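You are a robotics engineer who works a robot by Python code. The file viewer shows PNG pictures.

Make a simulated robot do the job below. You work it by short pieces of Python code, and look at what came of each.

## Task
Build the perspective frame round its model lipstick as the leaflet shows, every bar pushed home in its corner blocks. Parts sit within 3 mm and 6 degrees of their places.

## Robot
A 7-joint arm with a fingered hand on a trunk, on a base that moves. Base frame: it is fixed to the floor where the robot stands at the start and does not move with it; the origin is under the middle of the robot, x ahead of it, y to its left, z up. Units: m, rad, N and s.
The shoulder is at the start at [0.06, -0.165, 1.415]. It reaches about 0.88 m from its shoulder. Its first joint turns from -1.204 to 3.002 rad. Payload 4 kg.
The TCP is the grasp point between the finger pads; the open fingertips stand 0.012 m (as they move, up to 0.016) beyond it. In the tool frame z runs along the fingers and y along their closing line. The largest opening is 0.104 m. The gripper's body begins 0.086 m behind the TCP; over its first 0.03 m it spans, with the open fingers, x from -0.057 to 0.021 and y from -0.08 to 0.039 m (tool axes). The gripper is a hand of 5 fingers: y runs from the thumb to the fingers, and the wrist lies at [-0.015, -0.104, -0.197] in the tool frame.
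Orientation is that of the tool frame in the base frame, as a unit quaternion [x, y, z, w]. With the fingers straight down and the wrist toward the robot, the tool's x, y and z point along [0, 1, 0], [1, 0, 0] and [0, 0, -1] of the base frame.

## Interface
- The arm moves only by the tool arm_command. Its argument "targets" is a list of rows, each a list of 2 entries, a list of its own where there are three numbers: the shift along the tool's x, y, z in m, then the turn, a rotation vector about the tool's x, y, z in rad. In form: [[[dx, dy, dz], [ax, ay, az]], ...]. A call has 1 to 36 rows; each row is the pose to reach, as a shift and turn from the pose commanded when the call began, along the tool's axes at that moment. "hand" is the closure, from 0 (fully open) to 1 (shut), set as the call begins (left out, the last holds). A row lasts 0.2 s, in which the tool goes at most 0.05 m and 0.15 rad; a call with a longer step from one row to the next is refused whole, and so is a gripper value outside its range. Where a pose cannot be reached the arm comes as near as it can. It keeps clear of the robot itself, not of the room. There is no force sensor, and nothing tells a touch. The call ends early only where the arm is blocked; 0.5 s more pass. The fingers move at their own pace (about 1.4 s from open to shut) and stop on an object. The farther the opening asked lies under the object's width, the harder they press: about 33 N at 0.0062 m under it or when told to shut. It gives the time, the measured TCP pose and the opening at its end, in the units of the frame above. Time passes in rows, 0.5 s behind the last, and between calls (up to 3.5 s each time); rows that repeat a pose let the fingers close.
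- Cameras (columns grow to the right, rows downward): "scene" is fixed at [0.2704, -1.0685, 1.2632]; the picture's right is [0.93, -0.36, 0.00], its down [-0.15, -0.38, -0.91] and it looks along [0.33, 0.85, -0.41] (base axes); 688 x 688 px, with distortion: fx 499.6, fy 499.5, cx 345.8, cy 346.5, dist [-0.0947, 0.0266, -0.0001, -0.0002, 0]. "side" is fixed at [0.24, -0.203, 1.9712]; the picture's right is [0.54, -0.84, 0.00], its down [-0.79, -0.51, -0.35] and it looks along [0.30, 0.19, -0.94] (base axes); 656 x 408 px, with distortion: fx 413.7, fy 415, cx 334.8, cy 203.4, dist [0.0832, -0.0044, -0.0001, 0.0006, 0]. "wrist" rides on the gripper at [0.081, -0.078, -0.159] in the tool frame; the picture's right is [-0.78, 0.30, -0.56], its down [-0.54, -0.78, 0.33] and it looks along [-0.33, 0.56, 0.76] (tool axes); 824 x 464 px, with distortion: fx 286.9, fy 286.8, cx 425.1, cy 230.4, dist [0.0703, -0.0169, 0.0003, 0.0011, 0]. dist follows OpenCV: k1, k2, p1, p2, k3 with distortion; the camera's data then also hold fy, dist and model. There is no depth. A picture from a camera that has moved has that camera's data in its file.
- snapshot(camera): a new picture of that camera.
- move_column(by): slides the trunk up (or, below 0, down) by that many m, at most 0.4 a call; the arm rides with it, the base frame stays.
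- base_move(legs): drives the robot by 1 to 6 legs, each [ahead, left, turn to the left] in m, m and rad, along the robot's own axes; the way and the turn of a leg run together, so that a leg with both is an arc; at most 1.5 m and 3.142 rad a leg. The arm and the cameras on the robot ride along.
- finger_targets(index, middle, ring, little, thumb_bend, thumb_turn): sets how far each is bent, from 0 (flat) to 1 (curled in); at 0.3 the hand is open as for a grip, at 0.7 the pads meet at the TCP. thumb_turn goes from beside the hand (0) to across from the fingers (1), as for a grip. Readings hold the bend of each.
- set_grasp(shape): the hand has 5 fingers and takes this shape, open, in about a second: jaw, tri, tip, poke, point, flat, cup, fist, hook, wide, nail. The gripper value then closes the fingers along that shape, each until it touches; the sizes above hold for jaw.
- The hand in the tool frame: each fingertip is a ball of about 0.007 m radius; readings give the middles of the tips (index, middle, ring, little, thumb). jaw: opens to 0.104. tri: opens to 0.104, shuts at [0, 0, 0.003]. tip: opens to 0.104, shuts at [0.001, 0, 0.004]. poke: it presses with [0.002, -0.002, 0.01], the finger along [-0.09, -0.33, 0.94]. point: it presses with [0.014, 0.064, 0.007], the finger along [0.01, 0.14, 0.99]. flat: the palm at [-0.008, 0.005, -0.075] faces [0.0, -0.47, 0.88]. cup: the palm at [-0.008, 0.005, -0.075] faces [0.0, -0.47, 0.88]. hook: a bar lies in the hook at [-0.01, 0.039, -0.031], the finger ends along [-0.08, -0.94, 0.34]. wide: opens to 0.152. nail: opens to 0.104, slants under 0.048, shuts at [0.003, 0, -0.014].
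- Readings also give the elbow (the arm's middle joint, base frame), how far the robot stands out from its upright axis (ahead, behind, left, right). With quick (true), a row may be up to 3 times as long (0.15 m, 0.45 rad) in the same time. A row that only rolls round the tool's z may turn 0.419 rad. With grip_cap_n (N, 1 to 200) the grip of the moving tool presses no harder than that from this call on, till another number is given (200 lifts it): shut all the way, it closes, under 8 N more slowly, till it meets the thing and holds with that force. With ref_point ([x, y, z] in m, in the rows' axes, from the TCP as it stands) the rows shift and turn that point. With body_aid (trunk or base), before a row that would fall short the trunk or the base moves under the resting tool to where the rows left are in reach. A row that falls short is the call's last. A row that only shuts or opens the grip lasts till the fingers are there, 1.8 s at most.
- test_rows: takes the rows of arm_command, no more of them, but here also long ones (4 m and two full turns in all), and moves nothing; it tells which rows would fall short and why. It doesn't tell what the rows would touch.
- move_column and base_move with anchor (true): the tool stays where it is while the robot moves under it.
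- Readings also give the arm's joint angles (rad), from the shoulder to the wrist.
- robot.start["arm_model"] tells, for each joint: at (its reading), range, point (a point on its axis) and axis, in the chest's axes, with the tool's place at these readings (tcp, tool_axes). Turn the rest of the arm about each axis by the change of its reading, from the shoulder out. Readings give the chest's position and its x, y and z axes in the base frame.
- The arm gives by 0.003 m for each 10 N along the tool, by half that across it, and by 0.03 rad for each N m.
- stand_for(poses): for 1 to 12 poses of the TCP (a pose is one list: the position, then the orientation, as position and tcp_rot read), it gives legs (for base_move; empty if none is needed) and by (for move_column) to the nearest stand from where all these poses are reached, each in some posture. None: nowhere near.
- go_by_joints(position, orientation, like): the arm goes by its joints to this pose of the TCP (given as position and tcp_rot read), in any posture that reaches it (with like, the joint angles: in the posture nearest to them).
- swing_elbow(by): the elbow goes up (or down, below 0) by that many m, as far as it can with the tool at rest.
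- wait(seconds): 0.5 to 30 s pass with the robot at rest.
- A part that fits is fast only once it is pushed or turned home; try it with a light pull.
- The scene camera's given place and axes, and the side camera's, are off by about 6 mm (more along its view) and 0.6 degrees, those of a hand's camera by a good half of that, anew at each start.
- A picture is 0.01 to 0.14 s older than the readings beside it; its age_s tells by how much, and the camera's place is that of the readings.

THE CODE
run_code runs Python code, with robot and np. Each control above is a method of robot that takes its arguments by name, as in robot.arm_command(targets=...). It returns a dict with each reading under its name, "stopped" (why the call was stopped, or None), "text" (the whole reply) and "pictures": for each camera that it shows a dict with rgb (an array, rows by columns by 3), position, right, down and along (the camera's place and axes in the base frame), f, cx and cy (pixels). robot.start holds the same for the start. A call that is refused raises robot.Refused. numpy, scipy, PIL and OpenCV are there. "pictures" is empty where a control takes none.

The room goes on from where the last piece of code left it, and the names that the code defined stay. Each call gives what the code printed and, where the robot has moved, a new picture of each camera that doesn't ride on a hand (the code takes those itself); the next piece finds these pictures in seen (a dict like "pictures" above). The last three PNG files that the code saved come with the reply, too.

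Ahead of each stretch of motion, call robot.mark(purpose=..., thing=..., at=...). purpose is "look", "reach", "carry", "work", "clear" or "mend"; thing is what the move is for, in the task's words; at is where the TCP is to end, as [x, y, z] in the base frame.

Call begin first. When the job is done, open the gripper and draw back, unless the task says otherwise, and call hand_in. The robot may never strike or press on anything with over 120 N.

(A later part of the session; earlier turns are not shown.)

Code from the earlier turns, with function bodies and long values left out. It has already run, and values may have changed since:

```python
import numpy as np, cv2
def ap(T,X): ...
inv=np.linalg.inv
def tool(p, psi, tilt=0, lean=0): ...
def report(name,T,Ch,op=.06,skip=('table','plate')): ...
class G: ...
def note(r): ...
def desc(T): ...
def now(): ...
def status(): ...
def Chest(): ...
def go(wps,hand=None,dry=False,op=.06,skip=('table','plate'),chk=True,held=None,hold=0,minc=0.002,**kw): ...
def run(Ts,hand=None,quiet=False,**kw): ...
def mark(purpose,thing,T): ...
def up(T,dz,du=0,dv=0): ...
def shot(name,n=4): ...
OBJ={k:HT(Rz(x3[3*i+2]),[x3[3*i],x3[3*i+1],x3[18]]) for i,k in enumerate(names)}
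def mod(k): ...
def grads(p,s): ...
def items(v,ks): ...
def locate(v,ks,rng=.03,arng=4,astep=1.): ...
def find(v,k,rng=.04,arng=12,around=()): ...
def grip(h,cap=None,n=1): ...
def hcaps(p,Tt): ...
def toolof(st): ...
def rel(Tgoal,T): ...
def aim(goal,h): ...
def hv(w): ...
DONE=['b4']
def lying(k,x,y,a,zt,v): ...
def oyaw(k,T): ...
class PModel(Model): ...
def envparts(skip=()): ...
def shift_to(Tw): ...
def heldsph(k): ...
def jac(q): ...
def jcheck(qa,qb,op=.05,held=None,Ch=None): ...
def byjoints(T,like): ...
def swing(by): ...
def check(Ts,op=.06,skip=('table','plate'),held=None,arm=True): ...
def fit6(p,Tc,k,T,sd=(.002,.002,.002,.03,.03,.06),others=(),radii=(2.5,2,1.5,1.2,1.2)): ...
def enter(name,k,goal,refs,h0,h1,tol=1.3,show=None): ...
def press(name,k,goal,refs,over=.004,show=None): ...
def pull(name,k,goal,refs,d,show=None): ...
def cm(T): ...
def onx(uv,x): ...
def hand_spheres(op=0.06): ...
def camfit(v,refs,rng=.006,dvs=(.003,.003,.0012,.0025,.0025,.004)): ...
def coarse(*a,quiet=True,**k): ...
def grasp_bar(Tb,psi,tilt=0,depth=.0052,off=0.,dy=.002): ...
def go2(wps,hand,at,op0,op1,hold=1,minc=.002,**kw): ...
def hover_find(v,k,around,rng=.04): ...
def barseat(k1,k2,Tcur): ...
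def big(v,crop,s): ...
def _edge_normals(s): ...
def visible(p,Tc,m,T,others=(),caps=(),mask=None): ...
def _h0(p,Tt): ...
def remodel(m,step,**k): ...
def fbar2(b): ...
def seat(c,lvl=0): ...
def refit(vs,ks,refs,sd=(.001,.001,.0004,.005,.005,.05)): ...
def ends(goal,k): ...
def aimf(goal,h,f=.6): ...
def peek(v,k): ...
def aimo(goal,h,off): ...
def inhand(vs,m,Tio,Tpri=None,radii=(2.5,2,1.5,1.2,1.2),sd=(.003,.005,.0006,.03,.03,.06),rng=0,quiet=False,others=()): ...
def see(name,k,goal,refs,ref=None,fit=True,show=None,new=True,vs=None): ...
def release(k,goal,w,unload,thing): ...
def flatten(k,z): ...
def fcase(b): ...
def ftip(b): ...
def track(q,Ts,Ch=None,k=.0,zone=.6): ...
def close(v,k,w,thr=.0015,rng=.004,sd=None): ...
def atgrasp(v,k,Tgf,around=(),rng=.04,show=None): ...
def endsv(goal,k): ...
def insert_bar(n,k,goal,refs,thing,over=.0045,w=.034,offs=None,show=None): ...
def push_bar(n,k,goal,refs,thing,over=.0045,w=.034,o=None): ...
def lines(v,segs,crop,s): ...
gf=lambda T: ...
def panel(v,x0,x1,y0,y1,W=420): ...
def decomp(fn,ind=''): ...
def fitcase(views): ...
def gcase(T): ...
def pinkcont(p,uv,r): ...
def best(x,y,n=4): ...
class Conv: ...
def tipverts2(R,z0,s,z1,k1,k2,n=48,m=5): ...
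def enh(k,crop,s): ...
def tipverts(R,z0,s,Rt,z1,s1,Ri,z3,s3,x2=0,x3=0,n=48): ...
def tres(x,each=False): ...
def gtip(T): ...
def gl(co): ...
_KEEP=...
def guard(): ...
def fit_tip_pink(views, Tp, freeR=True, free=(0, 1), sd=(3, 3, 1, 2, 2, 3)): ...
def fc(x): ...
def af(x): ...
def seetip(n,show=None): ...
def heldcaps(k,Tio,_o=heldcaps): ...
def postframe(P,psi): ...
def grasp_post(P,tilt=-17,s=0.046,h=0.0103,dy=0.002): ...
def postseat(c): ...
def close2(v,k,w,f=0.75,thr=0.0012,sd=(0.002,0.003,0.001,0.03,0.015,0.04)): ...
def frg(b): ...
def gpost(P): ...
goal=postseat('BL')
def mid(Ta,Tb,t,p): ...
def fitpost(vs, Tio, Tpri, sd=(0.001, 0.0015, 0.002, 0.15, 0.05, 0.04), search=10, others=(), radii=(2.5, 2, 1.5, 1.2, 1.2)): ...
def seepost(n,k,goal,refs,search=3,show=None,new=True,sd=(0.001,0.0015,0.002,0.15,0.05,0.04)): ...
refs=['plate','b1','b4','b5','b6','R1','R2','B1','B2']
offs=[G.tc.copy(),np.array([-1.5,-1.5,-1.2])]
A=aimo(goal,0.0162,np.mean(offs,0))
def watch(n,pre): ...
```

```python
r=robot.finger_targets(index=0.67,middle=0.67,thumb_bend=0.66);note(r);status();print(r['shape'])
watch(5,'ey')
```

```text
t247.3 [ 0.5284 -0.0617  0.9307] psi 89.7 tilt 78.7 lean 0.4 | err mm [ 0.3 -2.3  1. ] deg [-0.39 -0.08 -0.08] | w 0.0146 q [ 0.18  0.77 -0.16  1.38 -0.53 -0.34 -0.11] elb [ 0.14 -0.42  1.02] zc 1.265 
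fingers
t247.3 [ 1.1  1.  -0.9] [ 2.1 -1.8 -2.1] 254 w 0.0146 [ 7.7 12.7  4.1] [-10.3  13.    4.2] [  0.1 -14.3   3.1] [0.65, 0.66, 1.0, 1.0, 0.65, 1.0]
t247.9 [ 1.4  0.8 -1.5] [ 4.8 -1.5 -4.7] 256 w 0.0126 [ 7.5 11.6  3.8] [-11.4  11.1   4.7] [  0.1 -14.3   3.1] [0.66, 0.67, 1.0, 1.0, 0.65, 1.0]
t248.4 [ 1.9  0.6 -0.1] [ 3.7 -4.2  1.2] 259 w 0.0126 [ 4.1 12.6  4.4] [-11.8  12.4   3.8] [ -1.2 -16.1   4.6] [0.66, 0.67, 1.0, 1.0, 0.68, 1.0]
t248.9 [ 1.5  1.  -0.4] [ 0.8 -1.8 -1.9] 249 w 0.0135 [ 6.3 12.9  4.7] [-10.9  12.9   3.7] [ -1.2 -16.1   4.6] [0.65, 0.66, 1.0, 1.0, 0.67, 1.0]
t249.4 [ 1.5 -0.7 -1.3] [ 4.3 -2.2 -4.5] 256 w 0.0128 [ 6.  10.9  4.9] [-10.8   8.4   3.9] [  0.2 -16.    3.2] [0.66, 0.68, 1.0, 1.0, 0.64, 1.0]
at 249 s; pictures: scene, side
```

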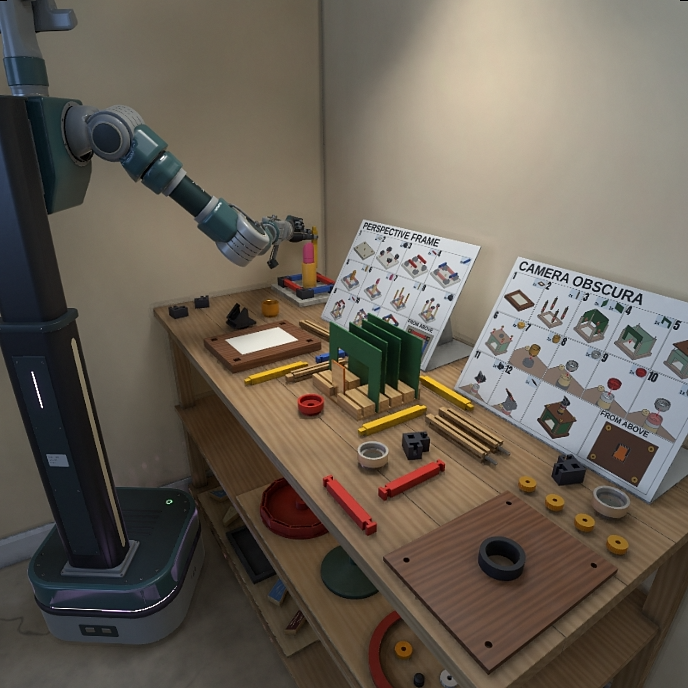

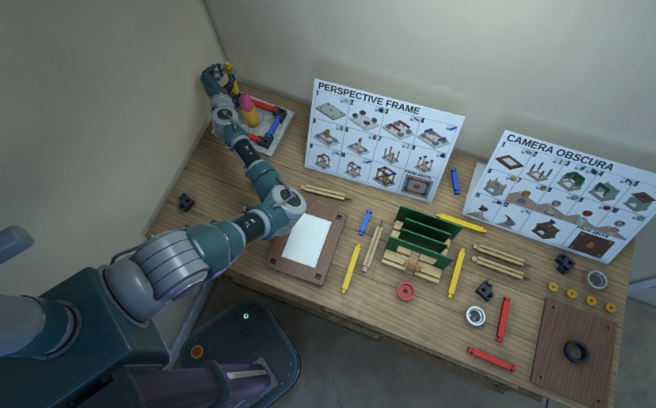

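```python
for L in G.log:
    t=np.array(L[6])*1000
    if L[0]>60 and (L[4]<0.0155 or 0.02<L[4]<0.045 and t[2,2]<-58): print('%.1f'%L[0],'%.4f'%L[4],L[7],'ring',t[2,1:],'lit',t[3,2],'idx',t[0],'mid',t[1],'th',t[4])
```

```text
0.2 idx [ 8.  22.1  4.1] mid [-8.9 23.5  2.7] th [ -0.1 -27.3   2.7]
72.1 0.0310 tri ring [ -4.9 -66.1] lit -70.2 idx [ 8.  22.1  4.1] mid [-7.3 23.2  3.2] th [ -0.1 -27.3   2.7]
80.8 0.0350 tri ring [ -6.8 -58.5] lit -63.0 idx [ 8.1 23.   3.8] mid [-8.4 23.4  3.1] th [  0.4 -21.6   0.8]
86.1 0.0261 tri ring [ -4.1 -65.5] lit -70.9 idx [ 7.6 20.3  4.1] mid [-8.7 20.8  2.8] th [  1.7 -23.3   2.8]
86.8 0.0260 tri ring [ -4.1 -65.5] lit -70.9 idx [ 8.  20.2  3.6] mid [-8.7 20.8  2.8] th [ -0.4 -21.8   2.5]
88.3 0.0260 tri ring [ -4.1 -65.5] lit -70.9 idx [ 9.1 20.6  3.7] mid [-8.7 20.8  2.8] th [ -0.4 -21.8   2.5]
89.6 0.0259 tri ring [ -4.1 -65.5] lit -70.9 idx [ 8.  20.7  3.6] mid [-8.7 20.8  2.8] th [ -0.4 -21.8   2.5]
102.7 0.0342 tri ring [ -4.1 -66.1] lit -71.1 idx [ 9.2 23.1  3.8] mid [-8.  24.   4.5] th [ -0.1 -28.6   2.9]
104.5 0.0344 tri ring [ -4.1 -66.1] lit -71.1 idx [ 9.2 23.1  3.8] mid [-8.  24.   4.5] th [ -0.1 -28.6   2.9]
106.0 0.0352 tri ring [ -4.1 -66.1] lit -71.1 idx [ 8.  23.7  3.3] mid [-8.  24.   4.5] th [ -0.1 -28.6   2.9]
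113.5 0.0129 tri ring [ -6.9 -56.2] lit -61.699999999999996 idx [ 9.1 11.2  4.2] mid [-8.6 11.9  3.4] th [  0.1 -15.8   2.6]
117.0 0.0098 tri ring [ -4.4 -65.8] lit -70.7 idx [9.9 9.8 4.4] mid [-9.  12.3  2.5] th [ -0.8 -14.    3.3]
118.5 0.0098 tri ring [ -4.4 -65.8] lit -70.7 idx [9.9 9.8 4.4] mid [-9.9 11.3  2.5] th [ -0.8 -14.    3.3]
119.0 0.0096 tri ring [ -4.4 -65.8] lit -70.7 idx [ 7.9 11.2  4.3] mid [-9.9 11.3  2.5] th [  1.2 -14.3   3.6]
120.7 0.0088 tri ring [ -4.4 -65.8] lit -70.7 idx [9.9 9.9 3.9] mid [-8.7 10.5  3.8] th [  0.4 -14.6   3.9]
121.4 0.0090 tri ring [ -4.4 -65.8] lit -70.7 idx [ 9.5 10.2  3.5] mid [-8.7 10.5  3.8] th [  0.4 -14.6   3.9]
121.9 0.0086 tri ring [ -4.4 -65.8] lit -70.7 idx [ 8.5 10.6  4.3] mid [-8.5 11.3  3.7] th [  0.4 -14.6   3.9]
122.4 0.0090 tri ring [ -4.4 -65.8] lit -70.7 idx [ 8.5 10.6  4.3] mid [-8.5 11.3  3.7] th [  0.4 -14.6   3.9]
123.7 0.0090 tri ring [ -4.4 -65.8] lit -70.7 idx [ 8.5 10.6  4.3] mid [-8.5 11.3  3.7] th [  0.4 -14.6   3.9]
125.5 0.0092 tri ring [ -4.4 -65.8] lit -70.7 idx [8.4 9.9 4.8] mid [-9.  11.3  2.9] th [  0.4 -14.6   3.9]
127.2 0.0093 tri ring [ -4.4 -65.8] lit -70.7 idx [7.6 9.9 4.8] mid [-7.2 11.   2.9] th [  0.5 -15.    3.3]
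128.1 0.0093 tri ring [ -4.4 -65.8] lit -70.7 idx [7.6 9.9 4.8] mid [-7.2 11.   2.9] th [  0.5 -15.    3.3]
129.4 0.0094 tri ring [ -4.4 -65.8] lit -70.7 idx [ 9.8 10.2  3.7] mid [-9.6 10.9  2.6] th [  0.5 -15.5   2.8]
131.1 0.0094 tri ring [ -4.4 -65.8] lit -70.7 idx [9.3 9.1 4.6] mid [-8.8 10.3  3.2] th [ -0.5 -16.    2.8]
132.5 0.0087 tri ring [ -4.4 -65.8] lit -70.7 idx [10.1 10.2  4.8] mid [-10.1  11.3   2.9] th [ -0.1 -15.3   2.4]
133.6 0.0088 tri ring [ -4.4 -65.8] lit -70.7 idx [ 7.3 10.2  4.1] mid [-8.6 11.1  3.9] th [ -1.6 -14.7   3. ]
134.7 0.0291 tri ring [ -6.9 -63.1] lit -68.1 idx [ 8.2 21.5  4.3] mid [-9.8 20.7  3.9] th [ -0.3 -24.2   2.4]
144.0 0.0113 tri ring [ -7.9 -60.1] lit -65.9 idx [ 6.9 12.   4.3] mid [-9.9  9.7  2.8] th [  2.7 -13.2   2.5]
150.4 0.0101 tri ring [ -4.3 -65.9] lit -70.2 idx [ 8.1 11.   4.2] mid [-7.5  9.5  3.2] th [  0.3 -13.7   3.3]
151.4 0.0101 tri ring [ -4.3 -65.9] lit -70.2 idx [ 8.1 11.   4.2] mid [-7.5  9.5  3.2] th [  0.3 -13.7   3.3]
153.0 0.0101 tri ring [ -4.3 -65.9] lit -70.2 idx [ 8.1 11.   4.2] mid [-7.9 11.3  2.8] th [  0.3 -13.7   3.3]
154.7 0.0101 tri ring [ -4.3 -65.9] lit -70.2 idx [ 9.5 11.1  3.7] mid [-8.5  9.9  3.8] th [  1.4 -13.7   1.7]
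155.7 0.0269 tri ring [ -4.8 -63. ] lit -68.5 idx [ 8.8 19.6  3.9] mid [-8.9 20.8  4.1] th [  0.7 -22.8   3.1]
162.2 0.0092 tri ring [ -7.8 -60.1] lit -65.9 idx [10.3  9.6  3.2] mid [-8.6 12.4  2.8] th [  0.4 -12.5   2. ]
164.4 0.0105 tri ring [ -5.3 -64.9] lit -70.1 idx [ 9.2 10.3  3.6] mid [-8.4 10.9  3.1] th [ -0.7 -14.1   1.8]
165.5 0.0105 tri ring [ -5.3 -64.9] lit -70.1 idx [ 9.2 10.3  3.6] mid [-8.4 10.9  3.1] th [ -0.7 -14.1   1.8]
167.4 0.0107 tri ring [ -5.3 -64.9] lit -70.1 idx [ 9.2 10.3  3.6] mid [-8.  10.6  3.1] th [ -0.7 -14.1   1.8]
169.3 0.0110 tri ring [ -5.3 -64.9] lit -70.1 idx [ 6.3 11.1  4.2] mid [-8.  10.6  3.1] th [ -0.3 -13.4   1.1]
170.4 0.0329 tri ring [ -6.8 -60.7] lit -67.3 idx [ 7.8 22.9  4. ] mid [-7.8 23.3  4.1] th [ -0.4 -25.3   2.8]
179.8 0.0095 tri ring [ -7.2 -60.1] lit -66.0 idx [ 9.3 11.   3.7] mid [-11.4  11.6   3. ] th [ -0.6 -13.6   3. ]
184.1 0.0105 tri ring [ -4.7 -66.1] lit -70.2 idx [ 9.3 11.   3.7] mid [-7.8 11.8  3.6] th [ -0.3 -14.4   3.2]
185.0 0.0103 tri ring [ -4.7 -66.1] lit -70.2 idx [ 7.6 11.2  3.5] mid [-8.4 11.   3.1] th [ -0.3 -14.4   3.2]
186.6 0.0104 tri ring [ -4.7 -66.1] lit -70.2 idx [ 7.6 11.2  3.5] mid [-8.4 11.   3.1] th [ -0.4 -14.2   2.7]
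188.5 0.0105 tri ring [ -4.7 -66.1] lit -70.2 idx [ 8.9 10.7  4.1] mid [-9.4 11.3  2.7] th [ -0.4 -14.2   2.7]
189.6 0.0298 tri ring [ -6.7 -61.8] lit -68.1 idx [ 8.4 23.6  4.4] mid [-9.2 22.6  4.4] th [ -0.4 -24.7   3.3]
202.9 0.0369 tri ring [ -5.2 -63.6] lit -69.8 idx [ 9.1 25.1  4.1] mid [-9.3 25.1  4.2] th [  0.1 -29.4   2.9]
205.0 0.0391 tri ring [ -4.2 -66.1] lit -71.7 idx [ 9.1 24.   4.3] mid [-9.3 23.9  2.5] th [  0.1 -29.4   2.9]
206.1 0.0366 tri ring [ -4.2 -66.1] lit -71.7 idx [ 8.9 25.   4.2] mid [-8.8 24.8  4. ] th [  0.  -29.7   2.9]
207.8 0.0375 tri ring [ -4.7 -64. ] lit -69.8 idx [ 8.9 25.   4.2] mid [-8.2 25.   4.8] th [ -0.8 -30.    2.9]
209.7 0.0382 tri ring [ -4.9 -64.2] lit -69.8 idx [ 8.7 23.6  3.9] mid [-9.1 24.9  4.1] th [ -0.3 -29.1   2.4]
218.2 0.0279 tri ring [ -3.8 -64.7] lit -71.1 idx [ 9.3 20.5  4.3] mid [-9.1 19.4  3.1] th [ -0.2 -24.3   2.9]
220.0 0.0280 tri ring [ -3.8 -64.7] lit -71.1 idx [ 9.3 20.5  4.3] mid [-9.3 20.6  4.3] th [  0.1 -23.6   3.1]
221.9 0.0286 tri ring [ -3.8 -64.7] lit -71.1 idx [ 9.3 20.5  4.3] mid [-9.3 20.6  4.3] th [  0.1 -23.6   3.1]
229.3 0.0107 tri ring [ -7.  -61.7] lit -67.7 idx [9.5 9.6 1.6] mid [-7. 14.  4.] th [-4.9 -9.9  0.6]
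234.3 0.0123 tri ring [ -6.8 -59.3] lit -66.3 idx [ 2.2 12.1  3.2] mid [-9.5 11.5  3.1] th [ -0.3 -12.9   2.3]
239.8 0.0106 tri ring [ -4.8 -65.4] lit -69.7 idx [ 9.  10.6  2.9] mid [-9.5 11.5  3.1] th [ -0.3 -14.1   1.8]
240.8 0.0106 tri ring [ -4.8 -65.4] lit -69.7 idx [ 6.7 11.7  4.2] mid [-10.8  10.3   2.7] th [  1.4 -13.9   2. ]
241.3 0.0106 tri ring [ -4.8 -65.4] lit -69.7 idx [ 6.7 11.7  4.2] mid [-9.  10.2  3.5] th [  1.4 -13.9   2. ]
241.8 0.0111 tri ring [ -4.8 -65.4] lit -69.7 idx [ 6.7 11.7  4.2] mid [-10.5  10.5   2.9] th [ -0.2 -14.7   2.2]
242.3 0.0111 tri ring [ -4.8 -65.4] lit -69.7 idx [ 6.7 11.7  4.2] mid [-11.1  10.    2.3] th [  0.3 -12.8   2.1]
242.8 0.0110 tri ring [ -4.8 -65.4] lit -69.7 idx [ 6.7 11.7  4.2] mid [-10.7  11.2   3. ] th [ -1.6 -12.9   1.8]
243.4 0.0108 tri ring [ -4.8 -65.4] lit -69.7 idx [ 6.7 11.7  4.2] mid [-10.7  11.2   3. ] th [ -0.7 -13.8   2.2]
244.0 0.0138 tri ring [ -4.8 -65.4] lit -69.7 idx [ 6.4 13.   3.7] mid [-11.   12.5   4.1] th [ -2.1 -16.1   3.7]
244.5 0.0124 tri ring [ -7.1 -59. ] lit -65.3 idx [ 7.8 13.2  3.7] mid [-8.7 11.5  4. ] th [  0.6 -14.2   2.3]
245.0 0.0124 tri ring [ -6.6 -63.8] lit -69.6 idx [ 7.4 11.8  4.6] mid [-8.7 11.5  4. ] th [  0.4 -15.6   3.6]
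245.5 0.0112 tri ring [ -5.1 -64. ] lit -69.3 idx [ 8.1 13.1  3.5] mid [-8.7 11.5  4. ] th [  0.5 -15.2   2.9]
246.1 0.0129 tri ring [ -6.2 -60.6] lit -66.69999999999999 idx [ 9.4 12.9  5.4] mid [-8.7 11.5  4. ] th [  0.1 -14.3   3.1]
247.3 0.0146 fingers ring [ -5.8 -62.5] lit -68.2 idx [ 7.7 12.7  4.1] mid [-10.3  13.    4.2] th [  0.1 -14.3   3.1]
247.9 0.0126 fingers ring [ -5.8 -62.5] lit -68.2 idx [ 7.5 11.6  3.8] mid [-11.4  11.1   4.7] th [  0.1 -14.3   3.1]
248.4 0.0126 fingers ring [ -5.8 -62.5] lit -68.2 idx [ 4.1 12.6  4.4] mid [-11.8  12.4   3.8] th [ -1.2 -16.1   4.6]
248.9 0.0135 fingers ring [ -5.8 -62.5] lit -68.2 idx [ 6.3 12.9  4.7] mid [-10.9  12.9   3.7] th [ -1.2 -16.1   4.6]
249.4 0.0128 fingers ring [ -5.8 -62.5] lit -68.2 idx [ 6.  10.9  4.9] mid [-10.8   8.4   3.9] th [  0.2 -16.    3.2]
at 249 s; pictures: none, as the robot has not moved
```

```python
r=robot.finger_targets(index=0.652,middle=0.652,thumb_bend=0.645);note(r);status()
watch(4,'ez')
```

```text
t250.6 [ 0.5284 -0.0617  0.9308] psi 89.7 tilt 78.7 lean 0.4 | err mm [ 0.3 -2.3  1.1] deg [-0.39 -0.08 -0.08] | w 0.0155 q [ 0.18  0.77 -0.16  1.38 -0.53 -0.34 -0.11] elb [ 0.14 -0.42  1.02] zc 1.265 
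t250.6 [ 1.  -0.3  2.9] [-7.4  2.5  3.1] 221 w 0.0155 [ 6.9 13.6  4.2] [-10.4  13.7   3.9] [ -0.3 -16.5   4.3] [0.66, 0.65, 1.0, 1.0, 0.67, 1.0]
t251.1 [ 0.5  0.7 -0.6] [-6.6  2.5 -7.2] 225 w 0.0135 [ 6.9 13.6  4.2] [-10.4  13.7   3.9] [  1.5 -14.8   0.5] [0.65, 0.65, 1.0, 1.0, 0.61, 1.0]
t251.6 [ 0.2  0.4 -5.5] [ -6.7   2.5 -11.3] 268 w 0.0135 [ 6.9 13.6  4.2] [-10.7  14.1   3.9] [  1.5 -14.8   0.5] [0.65, 0.65, 1.0, 1.0, 0.6, 1.0]
t252.1 [ 0.2  0.5 -5.5] [ -6.7   2.6 -11.4] 267 w 0.0135 [ 6.9 13.6  4.2] [-10.7  14.1   3.9] [  1.5 -14.8   0.5] [0.65, 0.65, 1.0, 1.0, 0.6, 1.0]
at 252 s; pictures: scene, side
```

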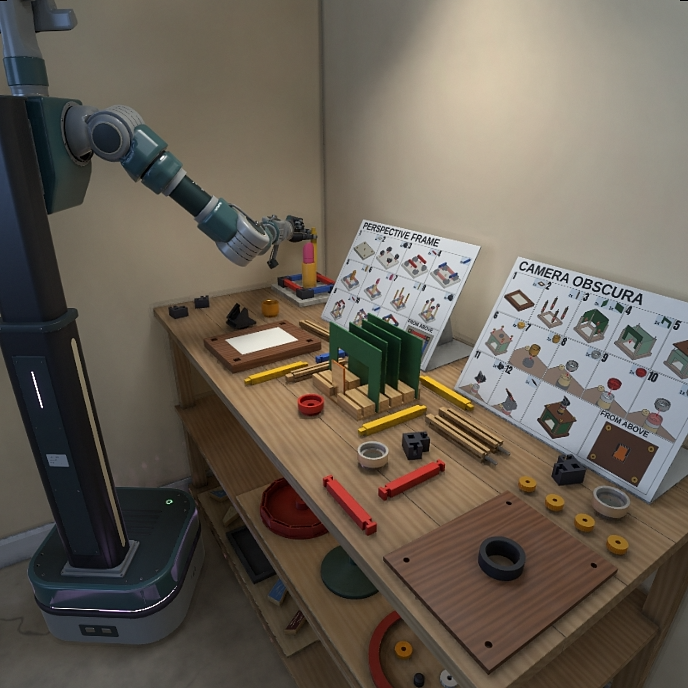

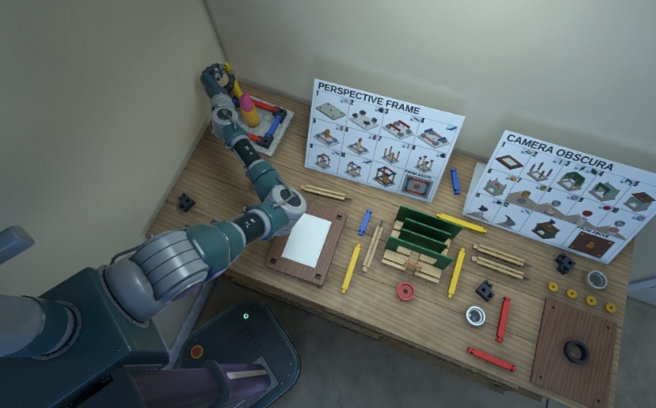

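```python
refs=['plate','b1','b4','b5','b6','R1','R2','B1','B2']
def items(v,ks,_o=_KEEP['items']):
    it=_o(v,ks)
    for s in it:
        ex=[(mod(j),OBJ[j]) for j in DONE if j not in ks and j!=s['k']]
        s['others']=list(s.get('others',()))+ex
    return it
_KEEP['items0']=_KEEP['items'];items0=_KEEP['items'];_KEEP['items']=items
st=seepost('e3','Y1',goal,refs,show='a.png',sd=(0.002,0.002,0.005,0.2,0.1,0.2))
big('e3',(190,160,300,260),9).save('b.png');big('e3',(370,220,470,330),8).save('c.png')
print(np.round(ap(inv(G.Tio),np.array(G.r['fingertips']))*1000,1))
```

```text
e3 foot-goal [ -9.06 -16.16  12.66] [-7.39  4.03 -8.92] | tool-cmd [-0.67 -3.23 -0.87] | in hand [ 0.7  0.6 -5.6] [ -6.8   2.7 -11.5] sd [0.25 0.47 0.24] 268/285 cam 337/535
[[ -5.2  14.5  43.9]
 [ -3.2  13.4  61.4]
 [-61.6 -21.4  80.8]
 [-65.4 -24.8  92.1]
 [ -2.3 -14.4  46.4]]
at 252 s; pictures: a.png, b.png, c.png
```

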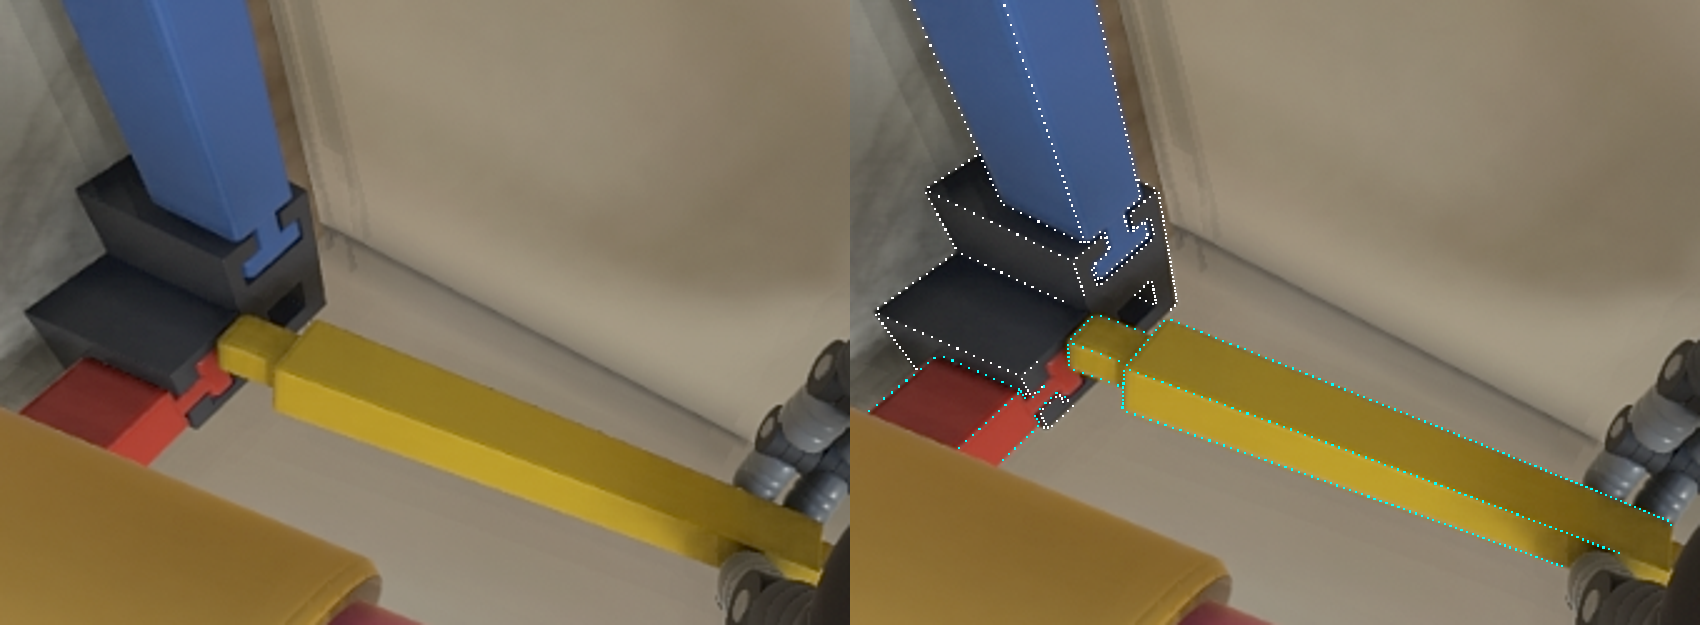

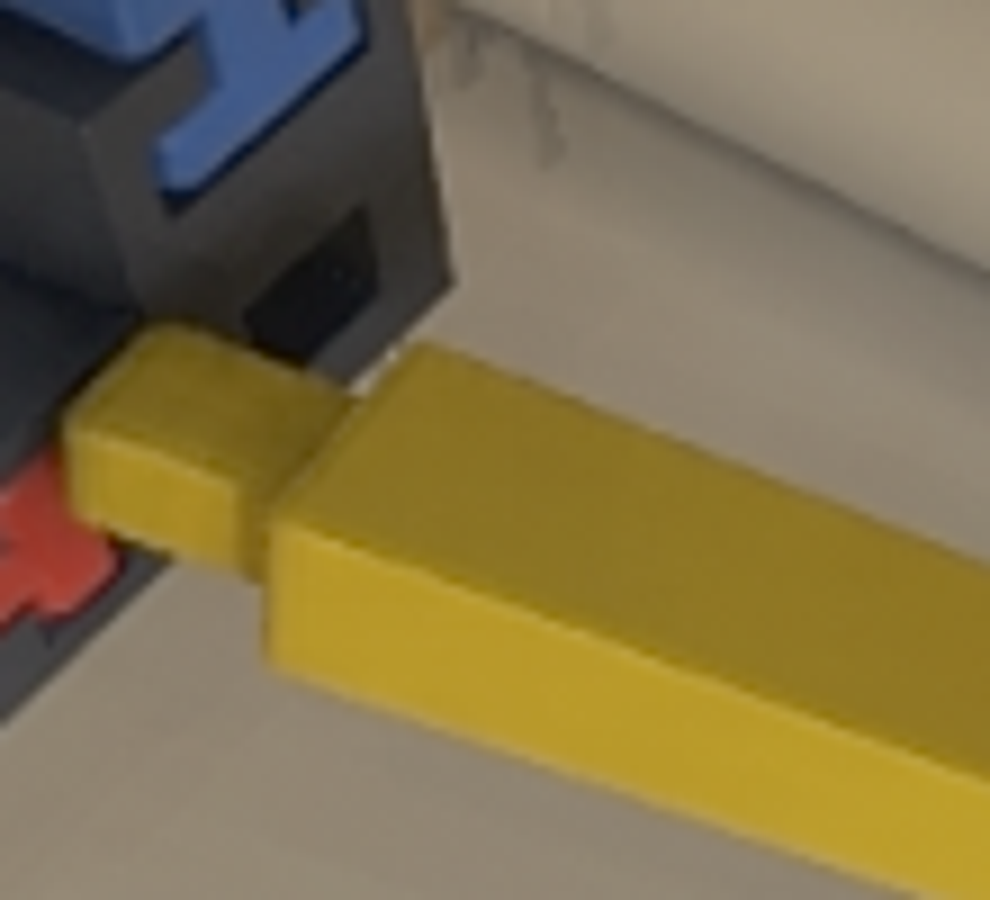

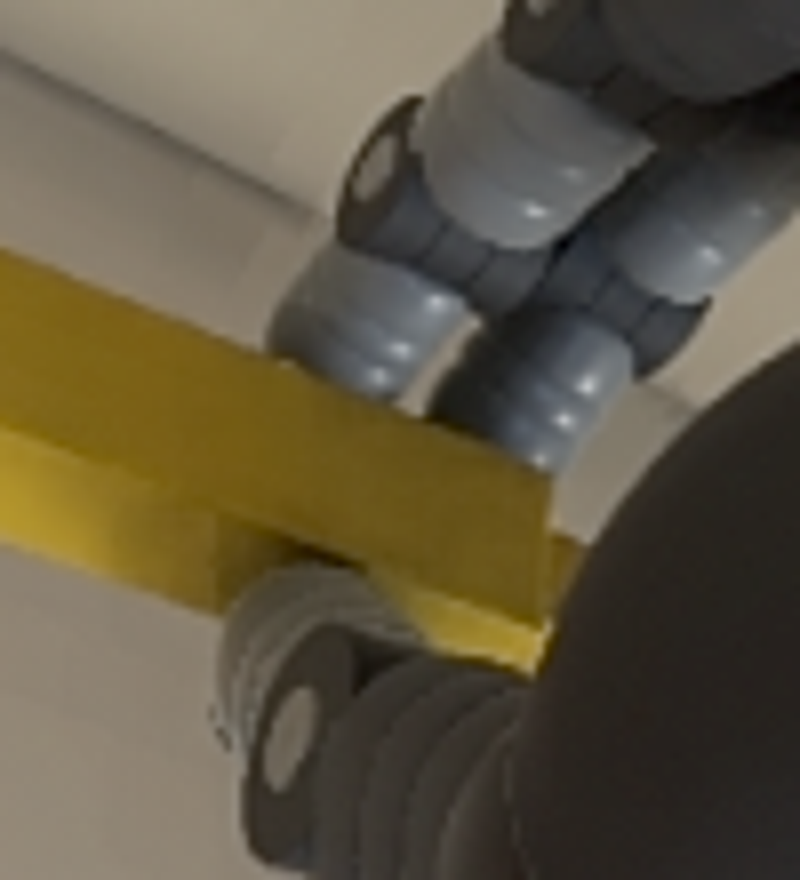

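```python
mark('mend','yellow post',up(now(),0.004))
r=robot.finger_targets(index=0.659,middle=0.659);note(r)
SD=(0.002,0.002,0.005,0.2,0.1,0.2)
def watch(n,pre):
    for i in range(n):
        if i: note(robot.wait(seconds=0.5))
        p=shot(pre+str(i),n=1);ot=[(mod(j),inv(G.Tt)@OBJ[j]) for j in DONE]
        G.Tio,it=fitpost(pre+str(i),G.Tio,G.Tpri,sd=SD,search=10,others=ot);t=np.array(G.r['fingertips'])*1000
        print('t%.1f'%G.r['t'],np.round(G.px[:3]*1000,1),np.round(np.degrees(G.px[3:]),1),G.ih['inl'],'w',G.r['gripper_width'],t[0],t[1],t[4],G.r['bend'])
watch(1,'fa')
if G.r['gripper_width']<0.0145:
    N=now();run([up(N,0.002),up(N,0.004)],quiet=True);watch(2,'fb')
```

```text
t252.9 [ 0.8  1.5 -4.9] [-2.   4.5 -2.4] 262 w 0.0136 [ 5.1 12.9  2.3] [-10.4  13.2   2.9] [  0.1 -14.7   2.4] [0.67, 0.66, 1.0, 1.0, 0.62, 1.0]
t253.6 [ 0.7  1.5 -5.9] [ 2.   3.2 -0.5] 259 w 0.0139 [ 6.1 13.6  2.8] [-10.2  13.2   3.3] [  1.1 -15.9   2.1] [0.67, 0.67, 1.0, 1.0, 0.62, 1.0]
t254.1 [ 1.   1.6 -5.6] [ 1.8  3.7 -0.5] 260 w 0.0139 [ 6.1 13.6  2.8] [-10.2  13.2   3.3] [  1.1 -15.9   2.1] [0.67, 0.67, 1.0, 1.0, 0.62, 1.0]
at 254 s; pictures: scene, side
```

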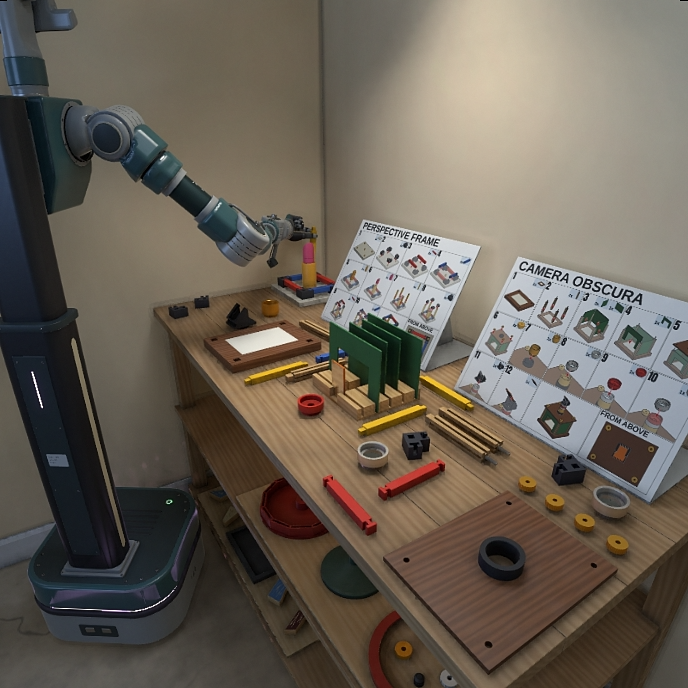

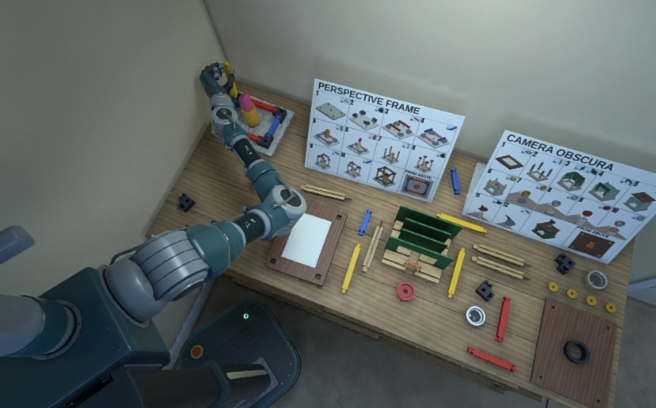

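```python
st=seepost('e4','Y1',goal,refs,sd=SD)
offs=[G.tc.copy(),np.array([-0.8,-2.9,-0.9])]
A=aimo(goal,0.0148,np.mean(offs,0));print(desc(A))
mark('work','yellow post',goal@inv(G.Tio))
go([(A,0,0.15)],op=0.016,held=heldsph('Y1')[3:],hold=1)
st=seepost('e5','Y1',goal,refs,show='a.png',sd=SD);offs.append(G.tc.copy())
```

```text
e4 foot-goal [-9.71  3.98 15.35] [1.73 4.63 2.08] | tool-cmd [-1.38 -2.2  -1.25] | in hand [ 0.9  1.5 -5.6] [ 1.8  3.6 -0.5] sd [0.24 0.53 0.26] 262/282 cam 375/576
[ 0.5274 -0.0592  0.9329] psi 87.7 tilt 83.3 lean 1.6
  rows 6 hand [('wallL', 0.027), ('tip2', 0.031), ('o_b5', 0.031)] arm [('tip2', 0.094)] marg 1.08 D 0.54..0.539 q2max 0.75 q6max -0.35 qend [ 0.2  0.7 -0.1  1.4 -0.7 -0.3 -0.1]
t255.7 [ 0.5261 -0.061   0.9316] psi 87.7 tilt 83.2 lean 1.7 | err mm [-1.2 -1.7 -1.3] deg [-0.12  0.04  0.05] | w 0.0139 q [ 0.18  0.68 -0.1   1.36 -0.69 -0.35 -0.12] elb [ 0.13 -0.4   1.01] zc 1.265 
  e5 foot-goal [-0.33 -0.05 13.83] [0.14 0.31 0.3 ] | tool-cmd [ 0.06 -2.59 -1.97] | in hand [ 0.1  1.2 -5.7] [ 2.1  3.6 -0.5] sd [0.25 0.54 0.25] 269/281 cam 380/531
at 256 s; pictures: scene, side, a.png
```

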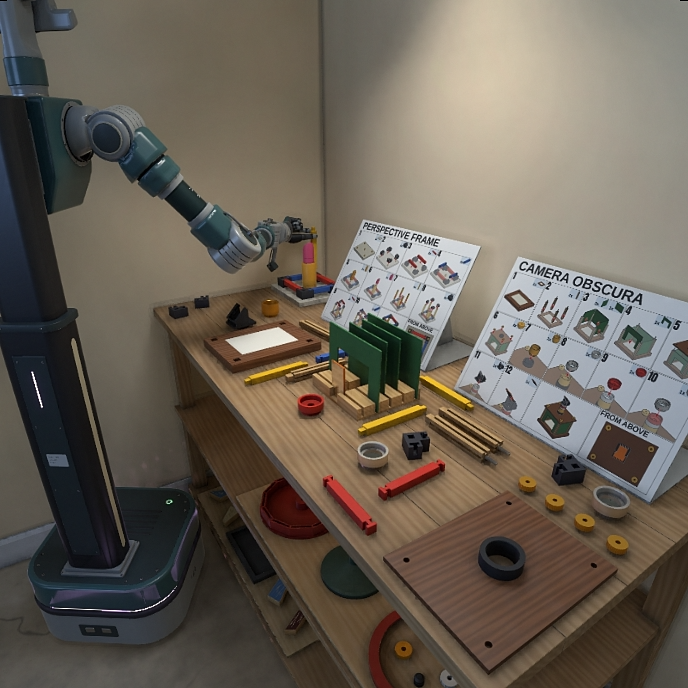

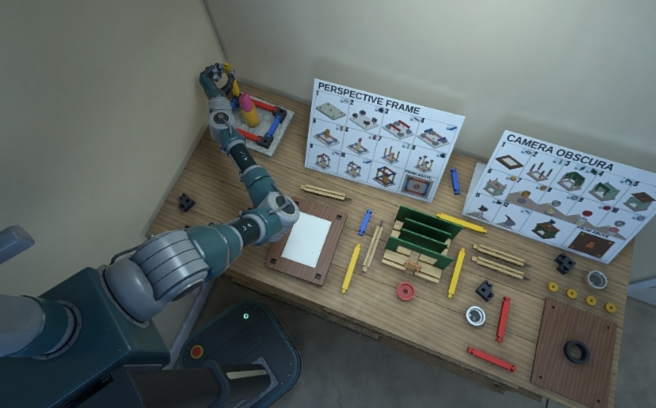

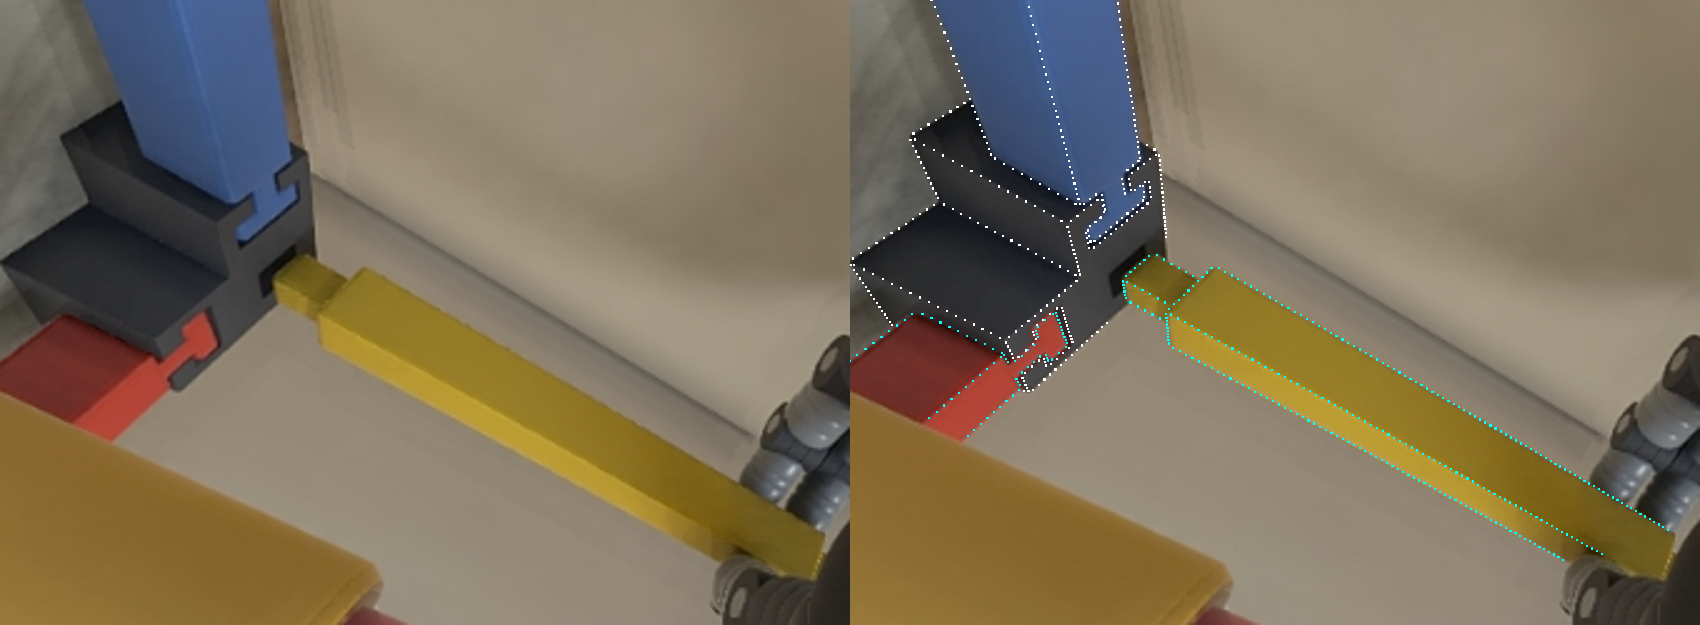

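```python
A=up(now(),0,0.0006,0)
run([up(A,-d) for d in (0.0008,0.002,0.0033,0.0046,0.006)],quiet=True);status()
st=seepost('e6','Y1',goal,refs,show='a.png',sd=SD)
```

```text
t257.2 [ 0.5272 -0.0587  0.9279] psi 87.7 tilt 83.2 lean 1.7 | err mm [-0.8  0.6  1. ] deg [-0.12  0.04  0.05] | w 0.0139 q [ 0.18  0.66 -0.09  1.34 -0.72 -0.33 -0.11] elb [ 0.13 -0.41  1.  ] zc 1.265 
  e6 foot-goal [-0.1   0.06  9.21] [-0.76  0.91  0.34] | tool-cmd [ 0.43 -0.67 -1.05] | in hand [ 0.6  1.3 -5.3] [ 1.2  4.2 -0.4] sd [0.3  0.65 0.26] 251/266 cam 364/549
at 257 s; pictures: scene, side, a.png
```

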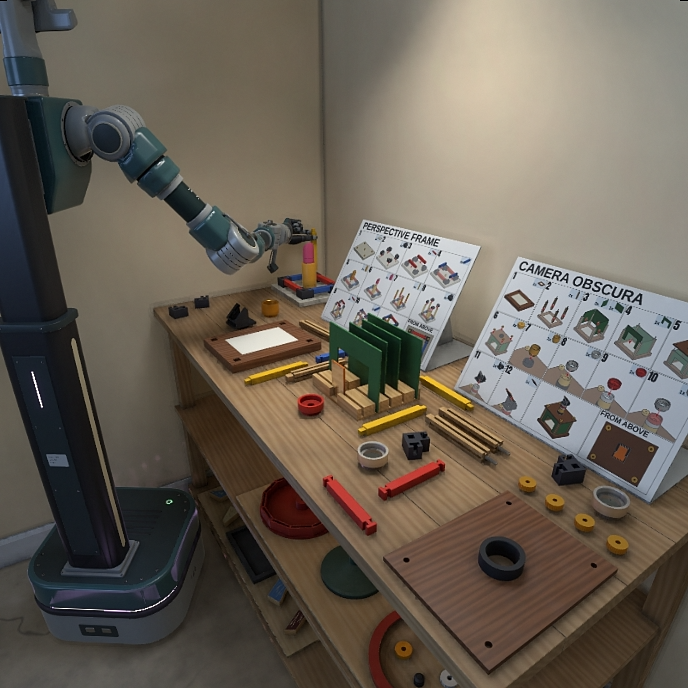

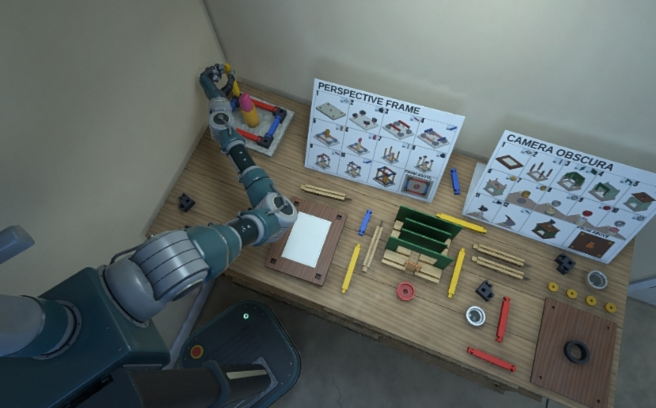

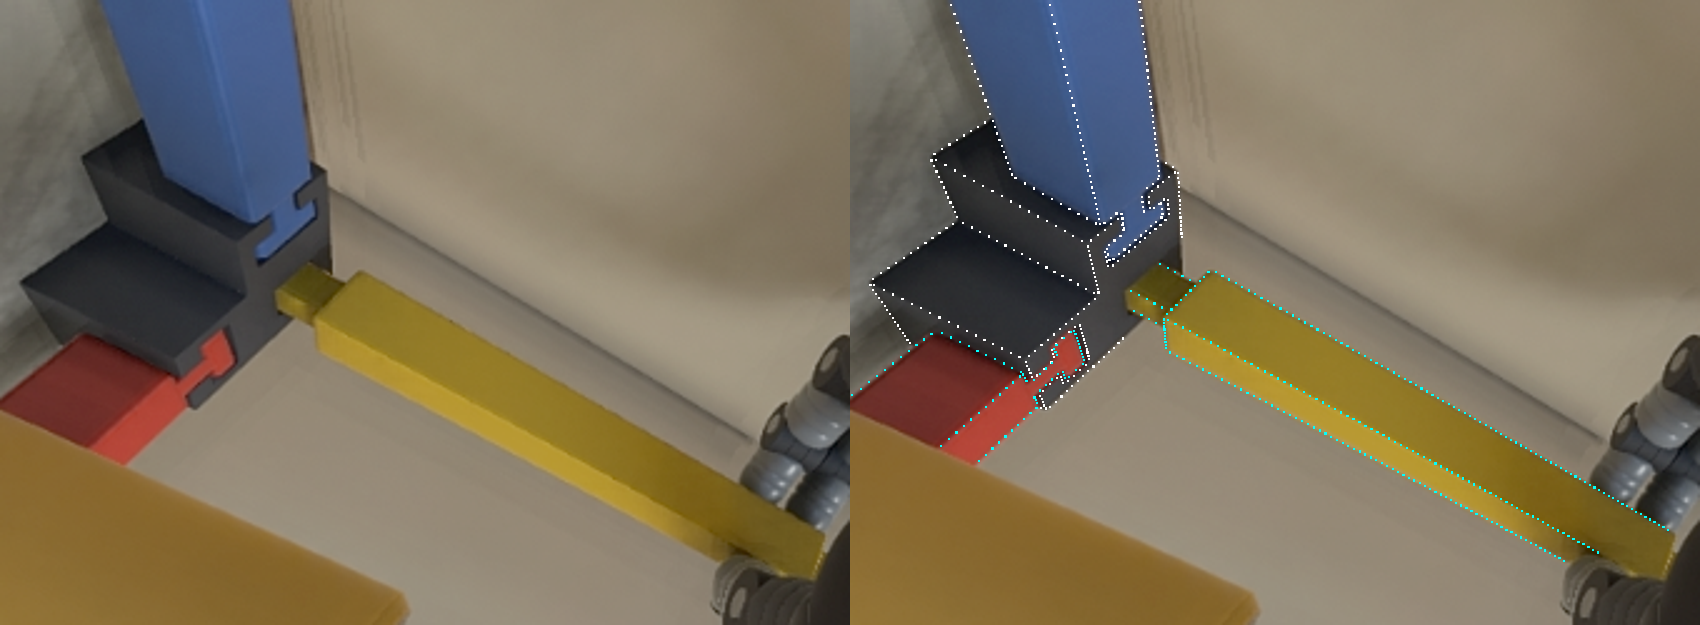

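```python
A=now();d_=0.0092+0.0035
run([up(A,-d_*x_,-0.0008*min(1,2*x_),-0.001*min(1,2*x_)) for x_ in np.linspace(0,1,7)[1:]],quiet=True);status()
st=seepost('e7','Y1',goal,refs,show='a.png',sd=SD);print(np.array(G.r['fingertips'])*1000)
```

```text
t258.6 [ 0.5269 -0.0637  0.9153] psi 87.7 tilt 83.2 lean 1.7 | err mm [-0.2 -3.5  1.1] deg [-0.12  0.04  0.05] | w 0.0139 q [ 0.18  0.62 -0.04  1.31 -0.79 -0.29 -0.1 ] elb [ 0.12 -0.39  0.99] zc 1.265 
  (weak fit 649 497 346 )
  e7 foot-goal [ 0.53 -0.12  0.66] [ 0.57 -0.48 -0.98] | tool-cmd [-1.27 -2.54 -1.08] | in hand [ 1.1  1.1 -1.1] [ 2.3  3.2 -1.5] sd [0.33 0.7  0.27] 230/245 cam 346/649
[[  6.1  13.6   2.8]
 [-10.2  13.2   3.3]
 [-25.   -5.8 -62.5]
 [-35.9  -7.  -68.2]
 [  0.6 -16.4   2. ]]
at 259 s; pictures: scene, side, a.png
```

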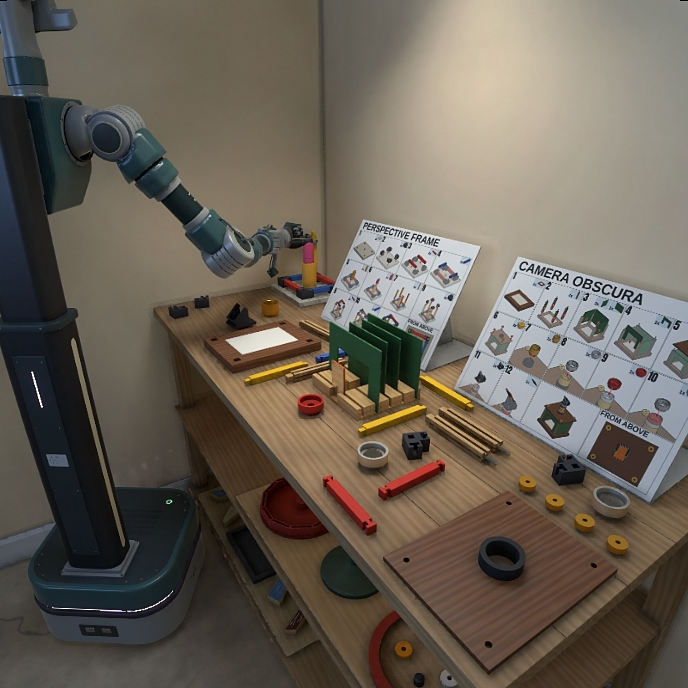

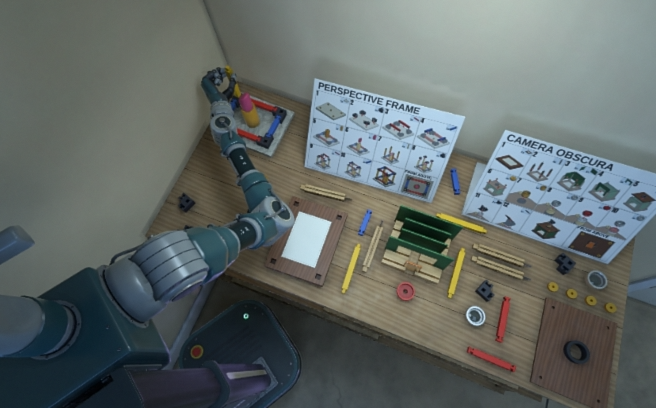

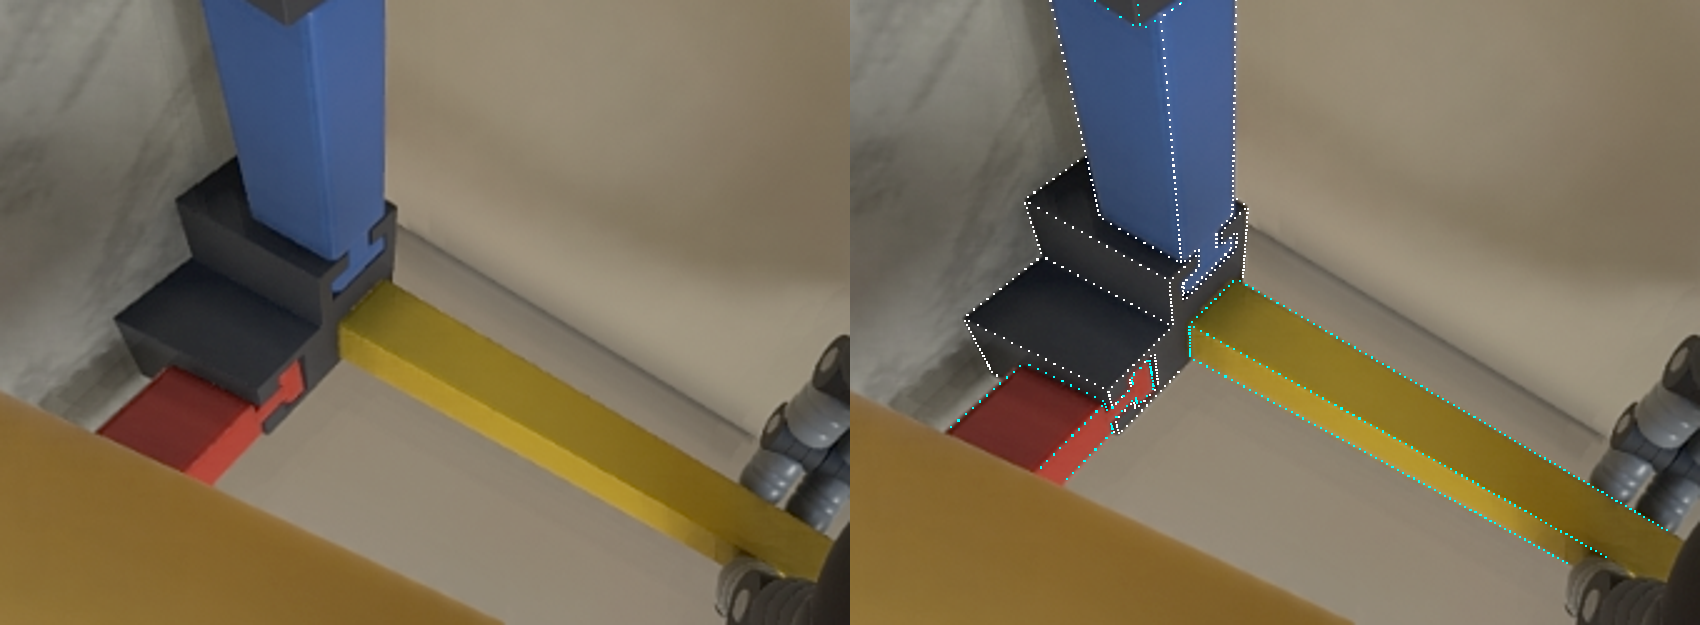

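```python
guard()
Y1goal=goal.copy()
OBJ['Y2']=postframe(OBJ['Y2'],-87)
def gpost(P): return grasp_post(P,tilt=-10,s=0.042,h=0.0094)
Hv=up(gpost(OBJ['Y2']),0.05);N=now();G.off0=np.array([-0.002,0,-0.0012])
_o=OBJ['Y1'].copy();OBJ['Y1']=Y1goal;envparts(skip=('tip','case'))
wps=[(up(N,0.012,-0.05),0.025,0.6),(tool([0.36,-0.13,0.965],70,55),0.06,1),(tool([0.22,-0.38,0.95],0,10),0.08,1),(cm(tool(Hv[:3,3]+[0.005,0.02,0.04],-80,-9)),0.03,1),(cm(Hv),0,0.7)]
Ts=go(wps,dry=True,op=0.036)
Q=track(G.q,Ts)
for T,q in list(zip(Ts,Q))[::3]: print(desc(T),np.round(q,2))
envparts(skip=('tip','case','Y2'));report('g',gpost(OBJ['Y2']),Chest(),0.034)
```

```text
rows 30 hand [('o_Y1', 0.011), ('tip', 0.019), ('wallL', 0.022)] arm [('holder', 0.104)] marg -0.06 D 0.22..0.537 q2max 0.71 q6max -0.33 qend [-0.8 -0.3  1.1  2.2 -0.  -1.4  1.6]
  test: would fall short: row 16, 17, 18, 19, 20, 21, 22, 23, 24, 25, 26, 27 (row 16: joint 4 at its end (1 is at the shoulder); short by 0.026 m and 0.122 rad; another posture of the arm reaches the last pose; with body_aid the robot looks for a place from which the rows are in reach)
fingertips at the last pose, as now bent (base frame): [[0.453, -0.108, 0.821], [0.437, -0.111, 0.818], [0.408, -0.101, 0.881], [0.396, -0.103, 0.884], [0.44, -0.082, 0.821]]
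[ 0.5133 -0.0602  0.9175] psi 87.7 tilt 83.3 lean 1.6 [ 0.15  0.62 -0.06  1.37 -0.77 -0.33 -0.11]
[ 0.4342 -0.0858  0.9404] psi 81.3 tilt 73.0 lean -0.0 [-0.03  0.71 -0.08  1.78 -0.43 -0.75 -0.2 ]
[ 0.3603 -0.1408  0.9609] psi 67.1 tilt 54.7 lean -2.0 [-0.14  0.66  0.06  2.12 -0.19 -1.21 -0.17]
[ 0.3149 -0.2106  0.9602] psi 47.8 tilt 41.0 lean -6.2 [-0.26  0.51  0.24  2.3  -0.2  -1.43 -0.  ]
[ 0.275  -0.2818  0.9559] psi 27.3 tilt 27.4 lean -6.8 [-0.36  0.33  0.46  2.44 -0.17 -1.58  0.14]
[ 0.2349 -0.3532  0.9495] psi 6.7 tilt 15.0 lean -3.7 [-0.43  0.15  0.73  2.54 -0.06 -1.67  0.26]
[ 0.1957 -0.4224  0.9329] psi -15.4 tilt 6.8 lean -2.5 [-0.52 -0.05  0.94  2.58 -0.02 -1.63  0.47]
[ 0.1593 -0.4859  0.909 ] psi -38.2 tilt 1.0 lean -3.5 [-0.66 -0.21  1.02  2.55 -0.06 -1.51  0.81]
[ 0.1231 -0.5489  0.8845] psi -61.0 tilt -4.8 lean -2.5 [-0.81 -0.28  1.06  2.48 -0.04 -1.45  1.23]
[ 0.0924 -0.6057  0.8536] psi -81.4 tilt -9.2 lean -0.1 [-0.89 -0.31  1.09  2.35  0.   -1.41  1.57]
g D0.363 [('wood', 0.007), ('rack', 0.066)]  | q6-1 sw -50..60 best 50 [ 0.4 -0.2  2.3  2.1 -0.2 -1.   0.3] c0.13
at 259 s; pictures: scene, side
```

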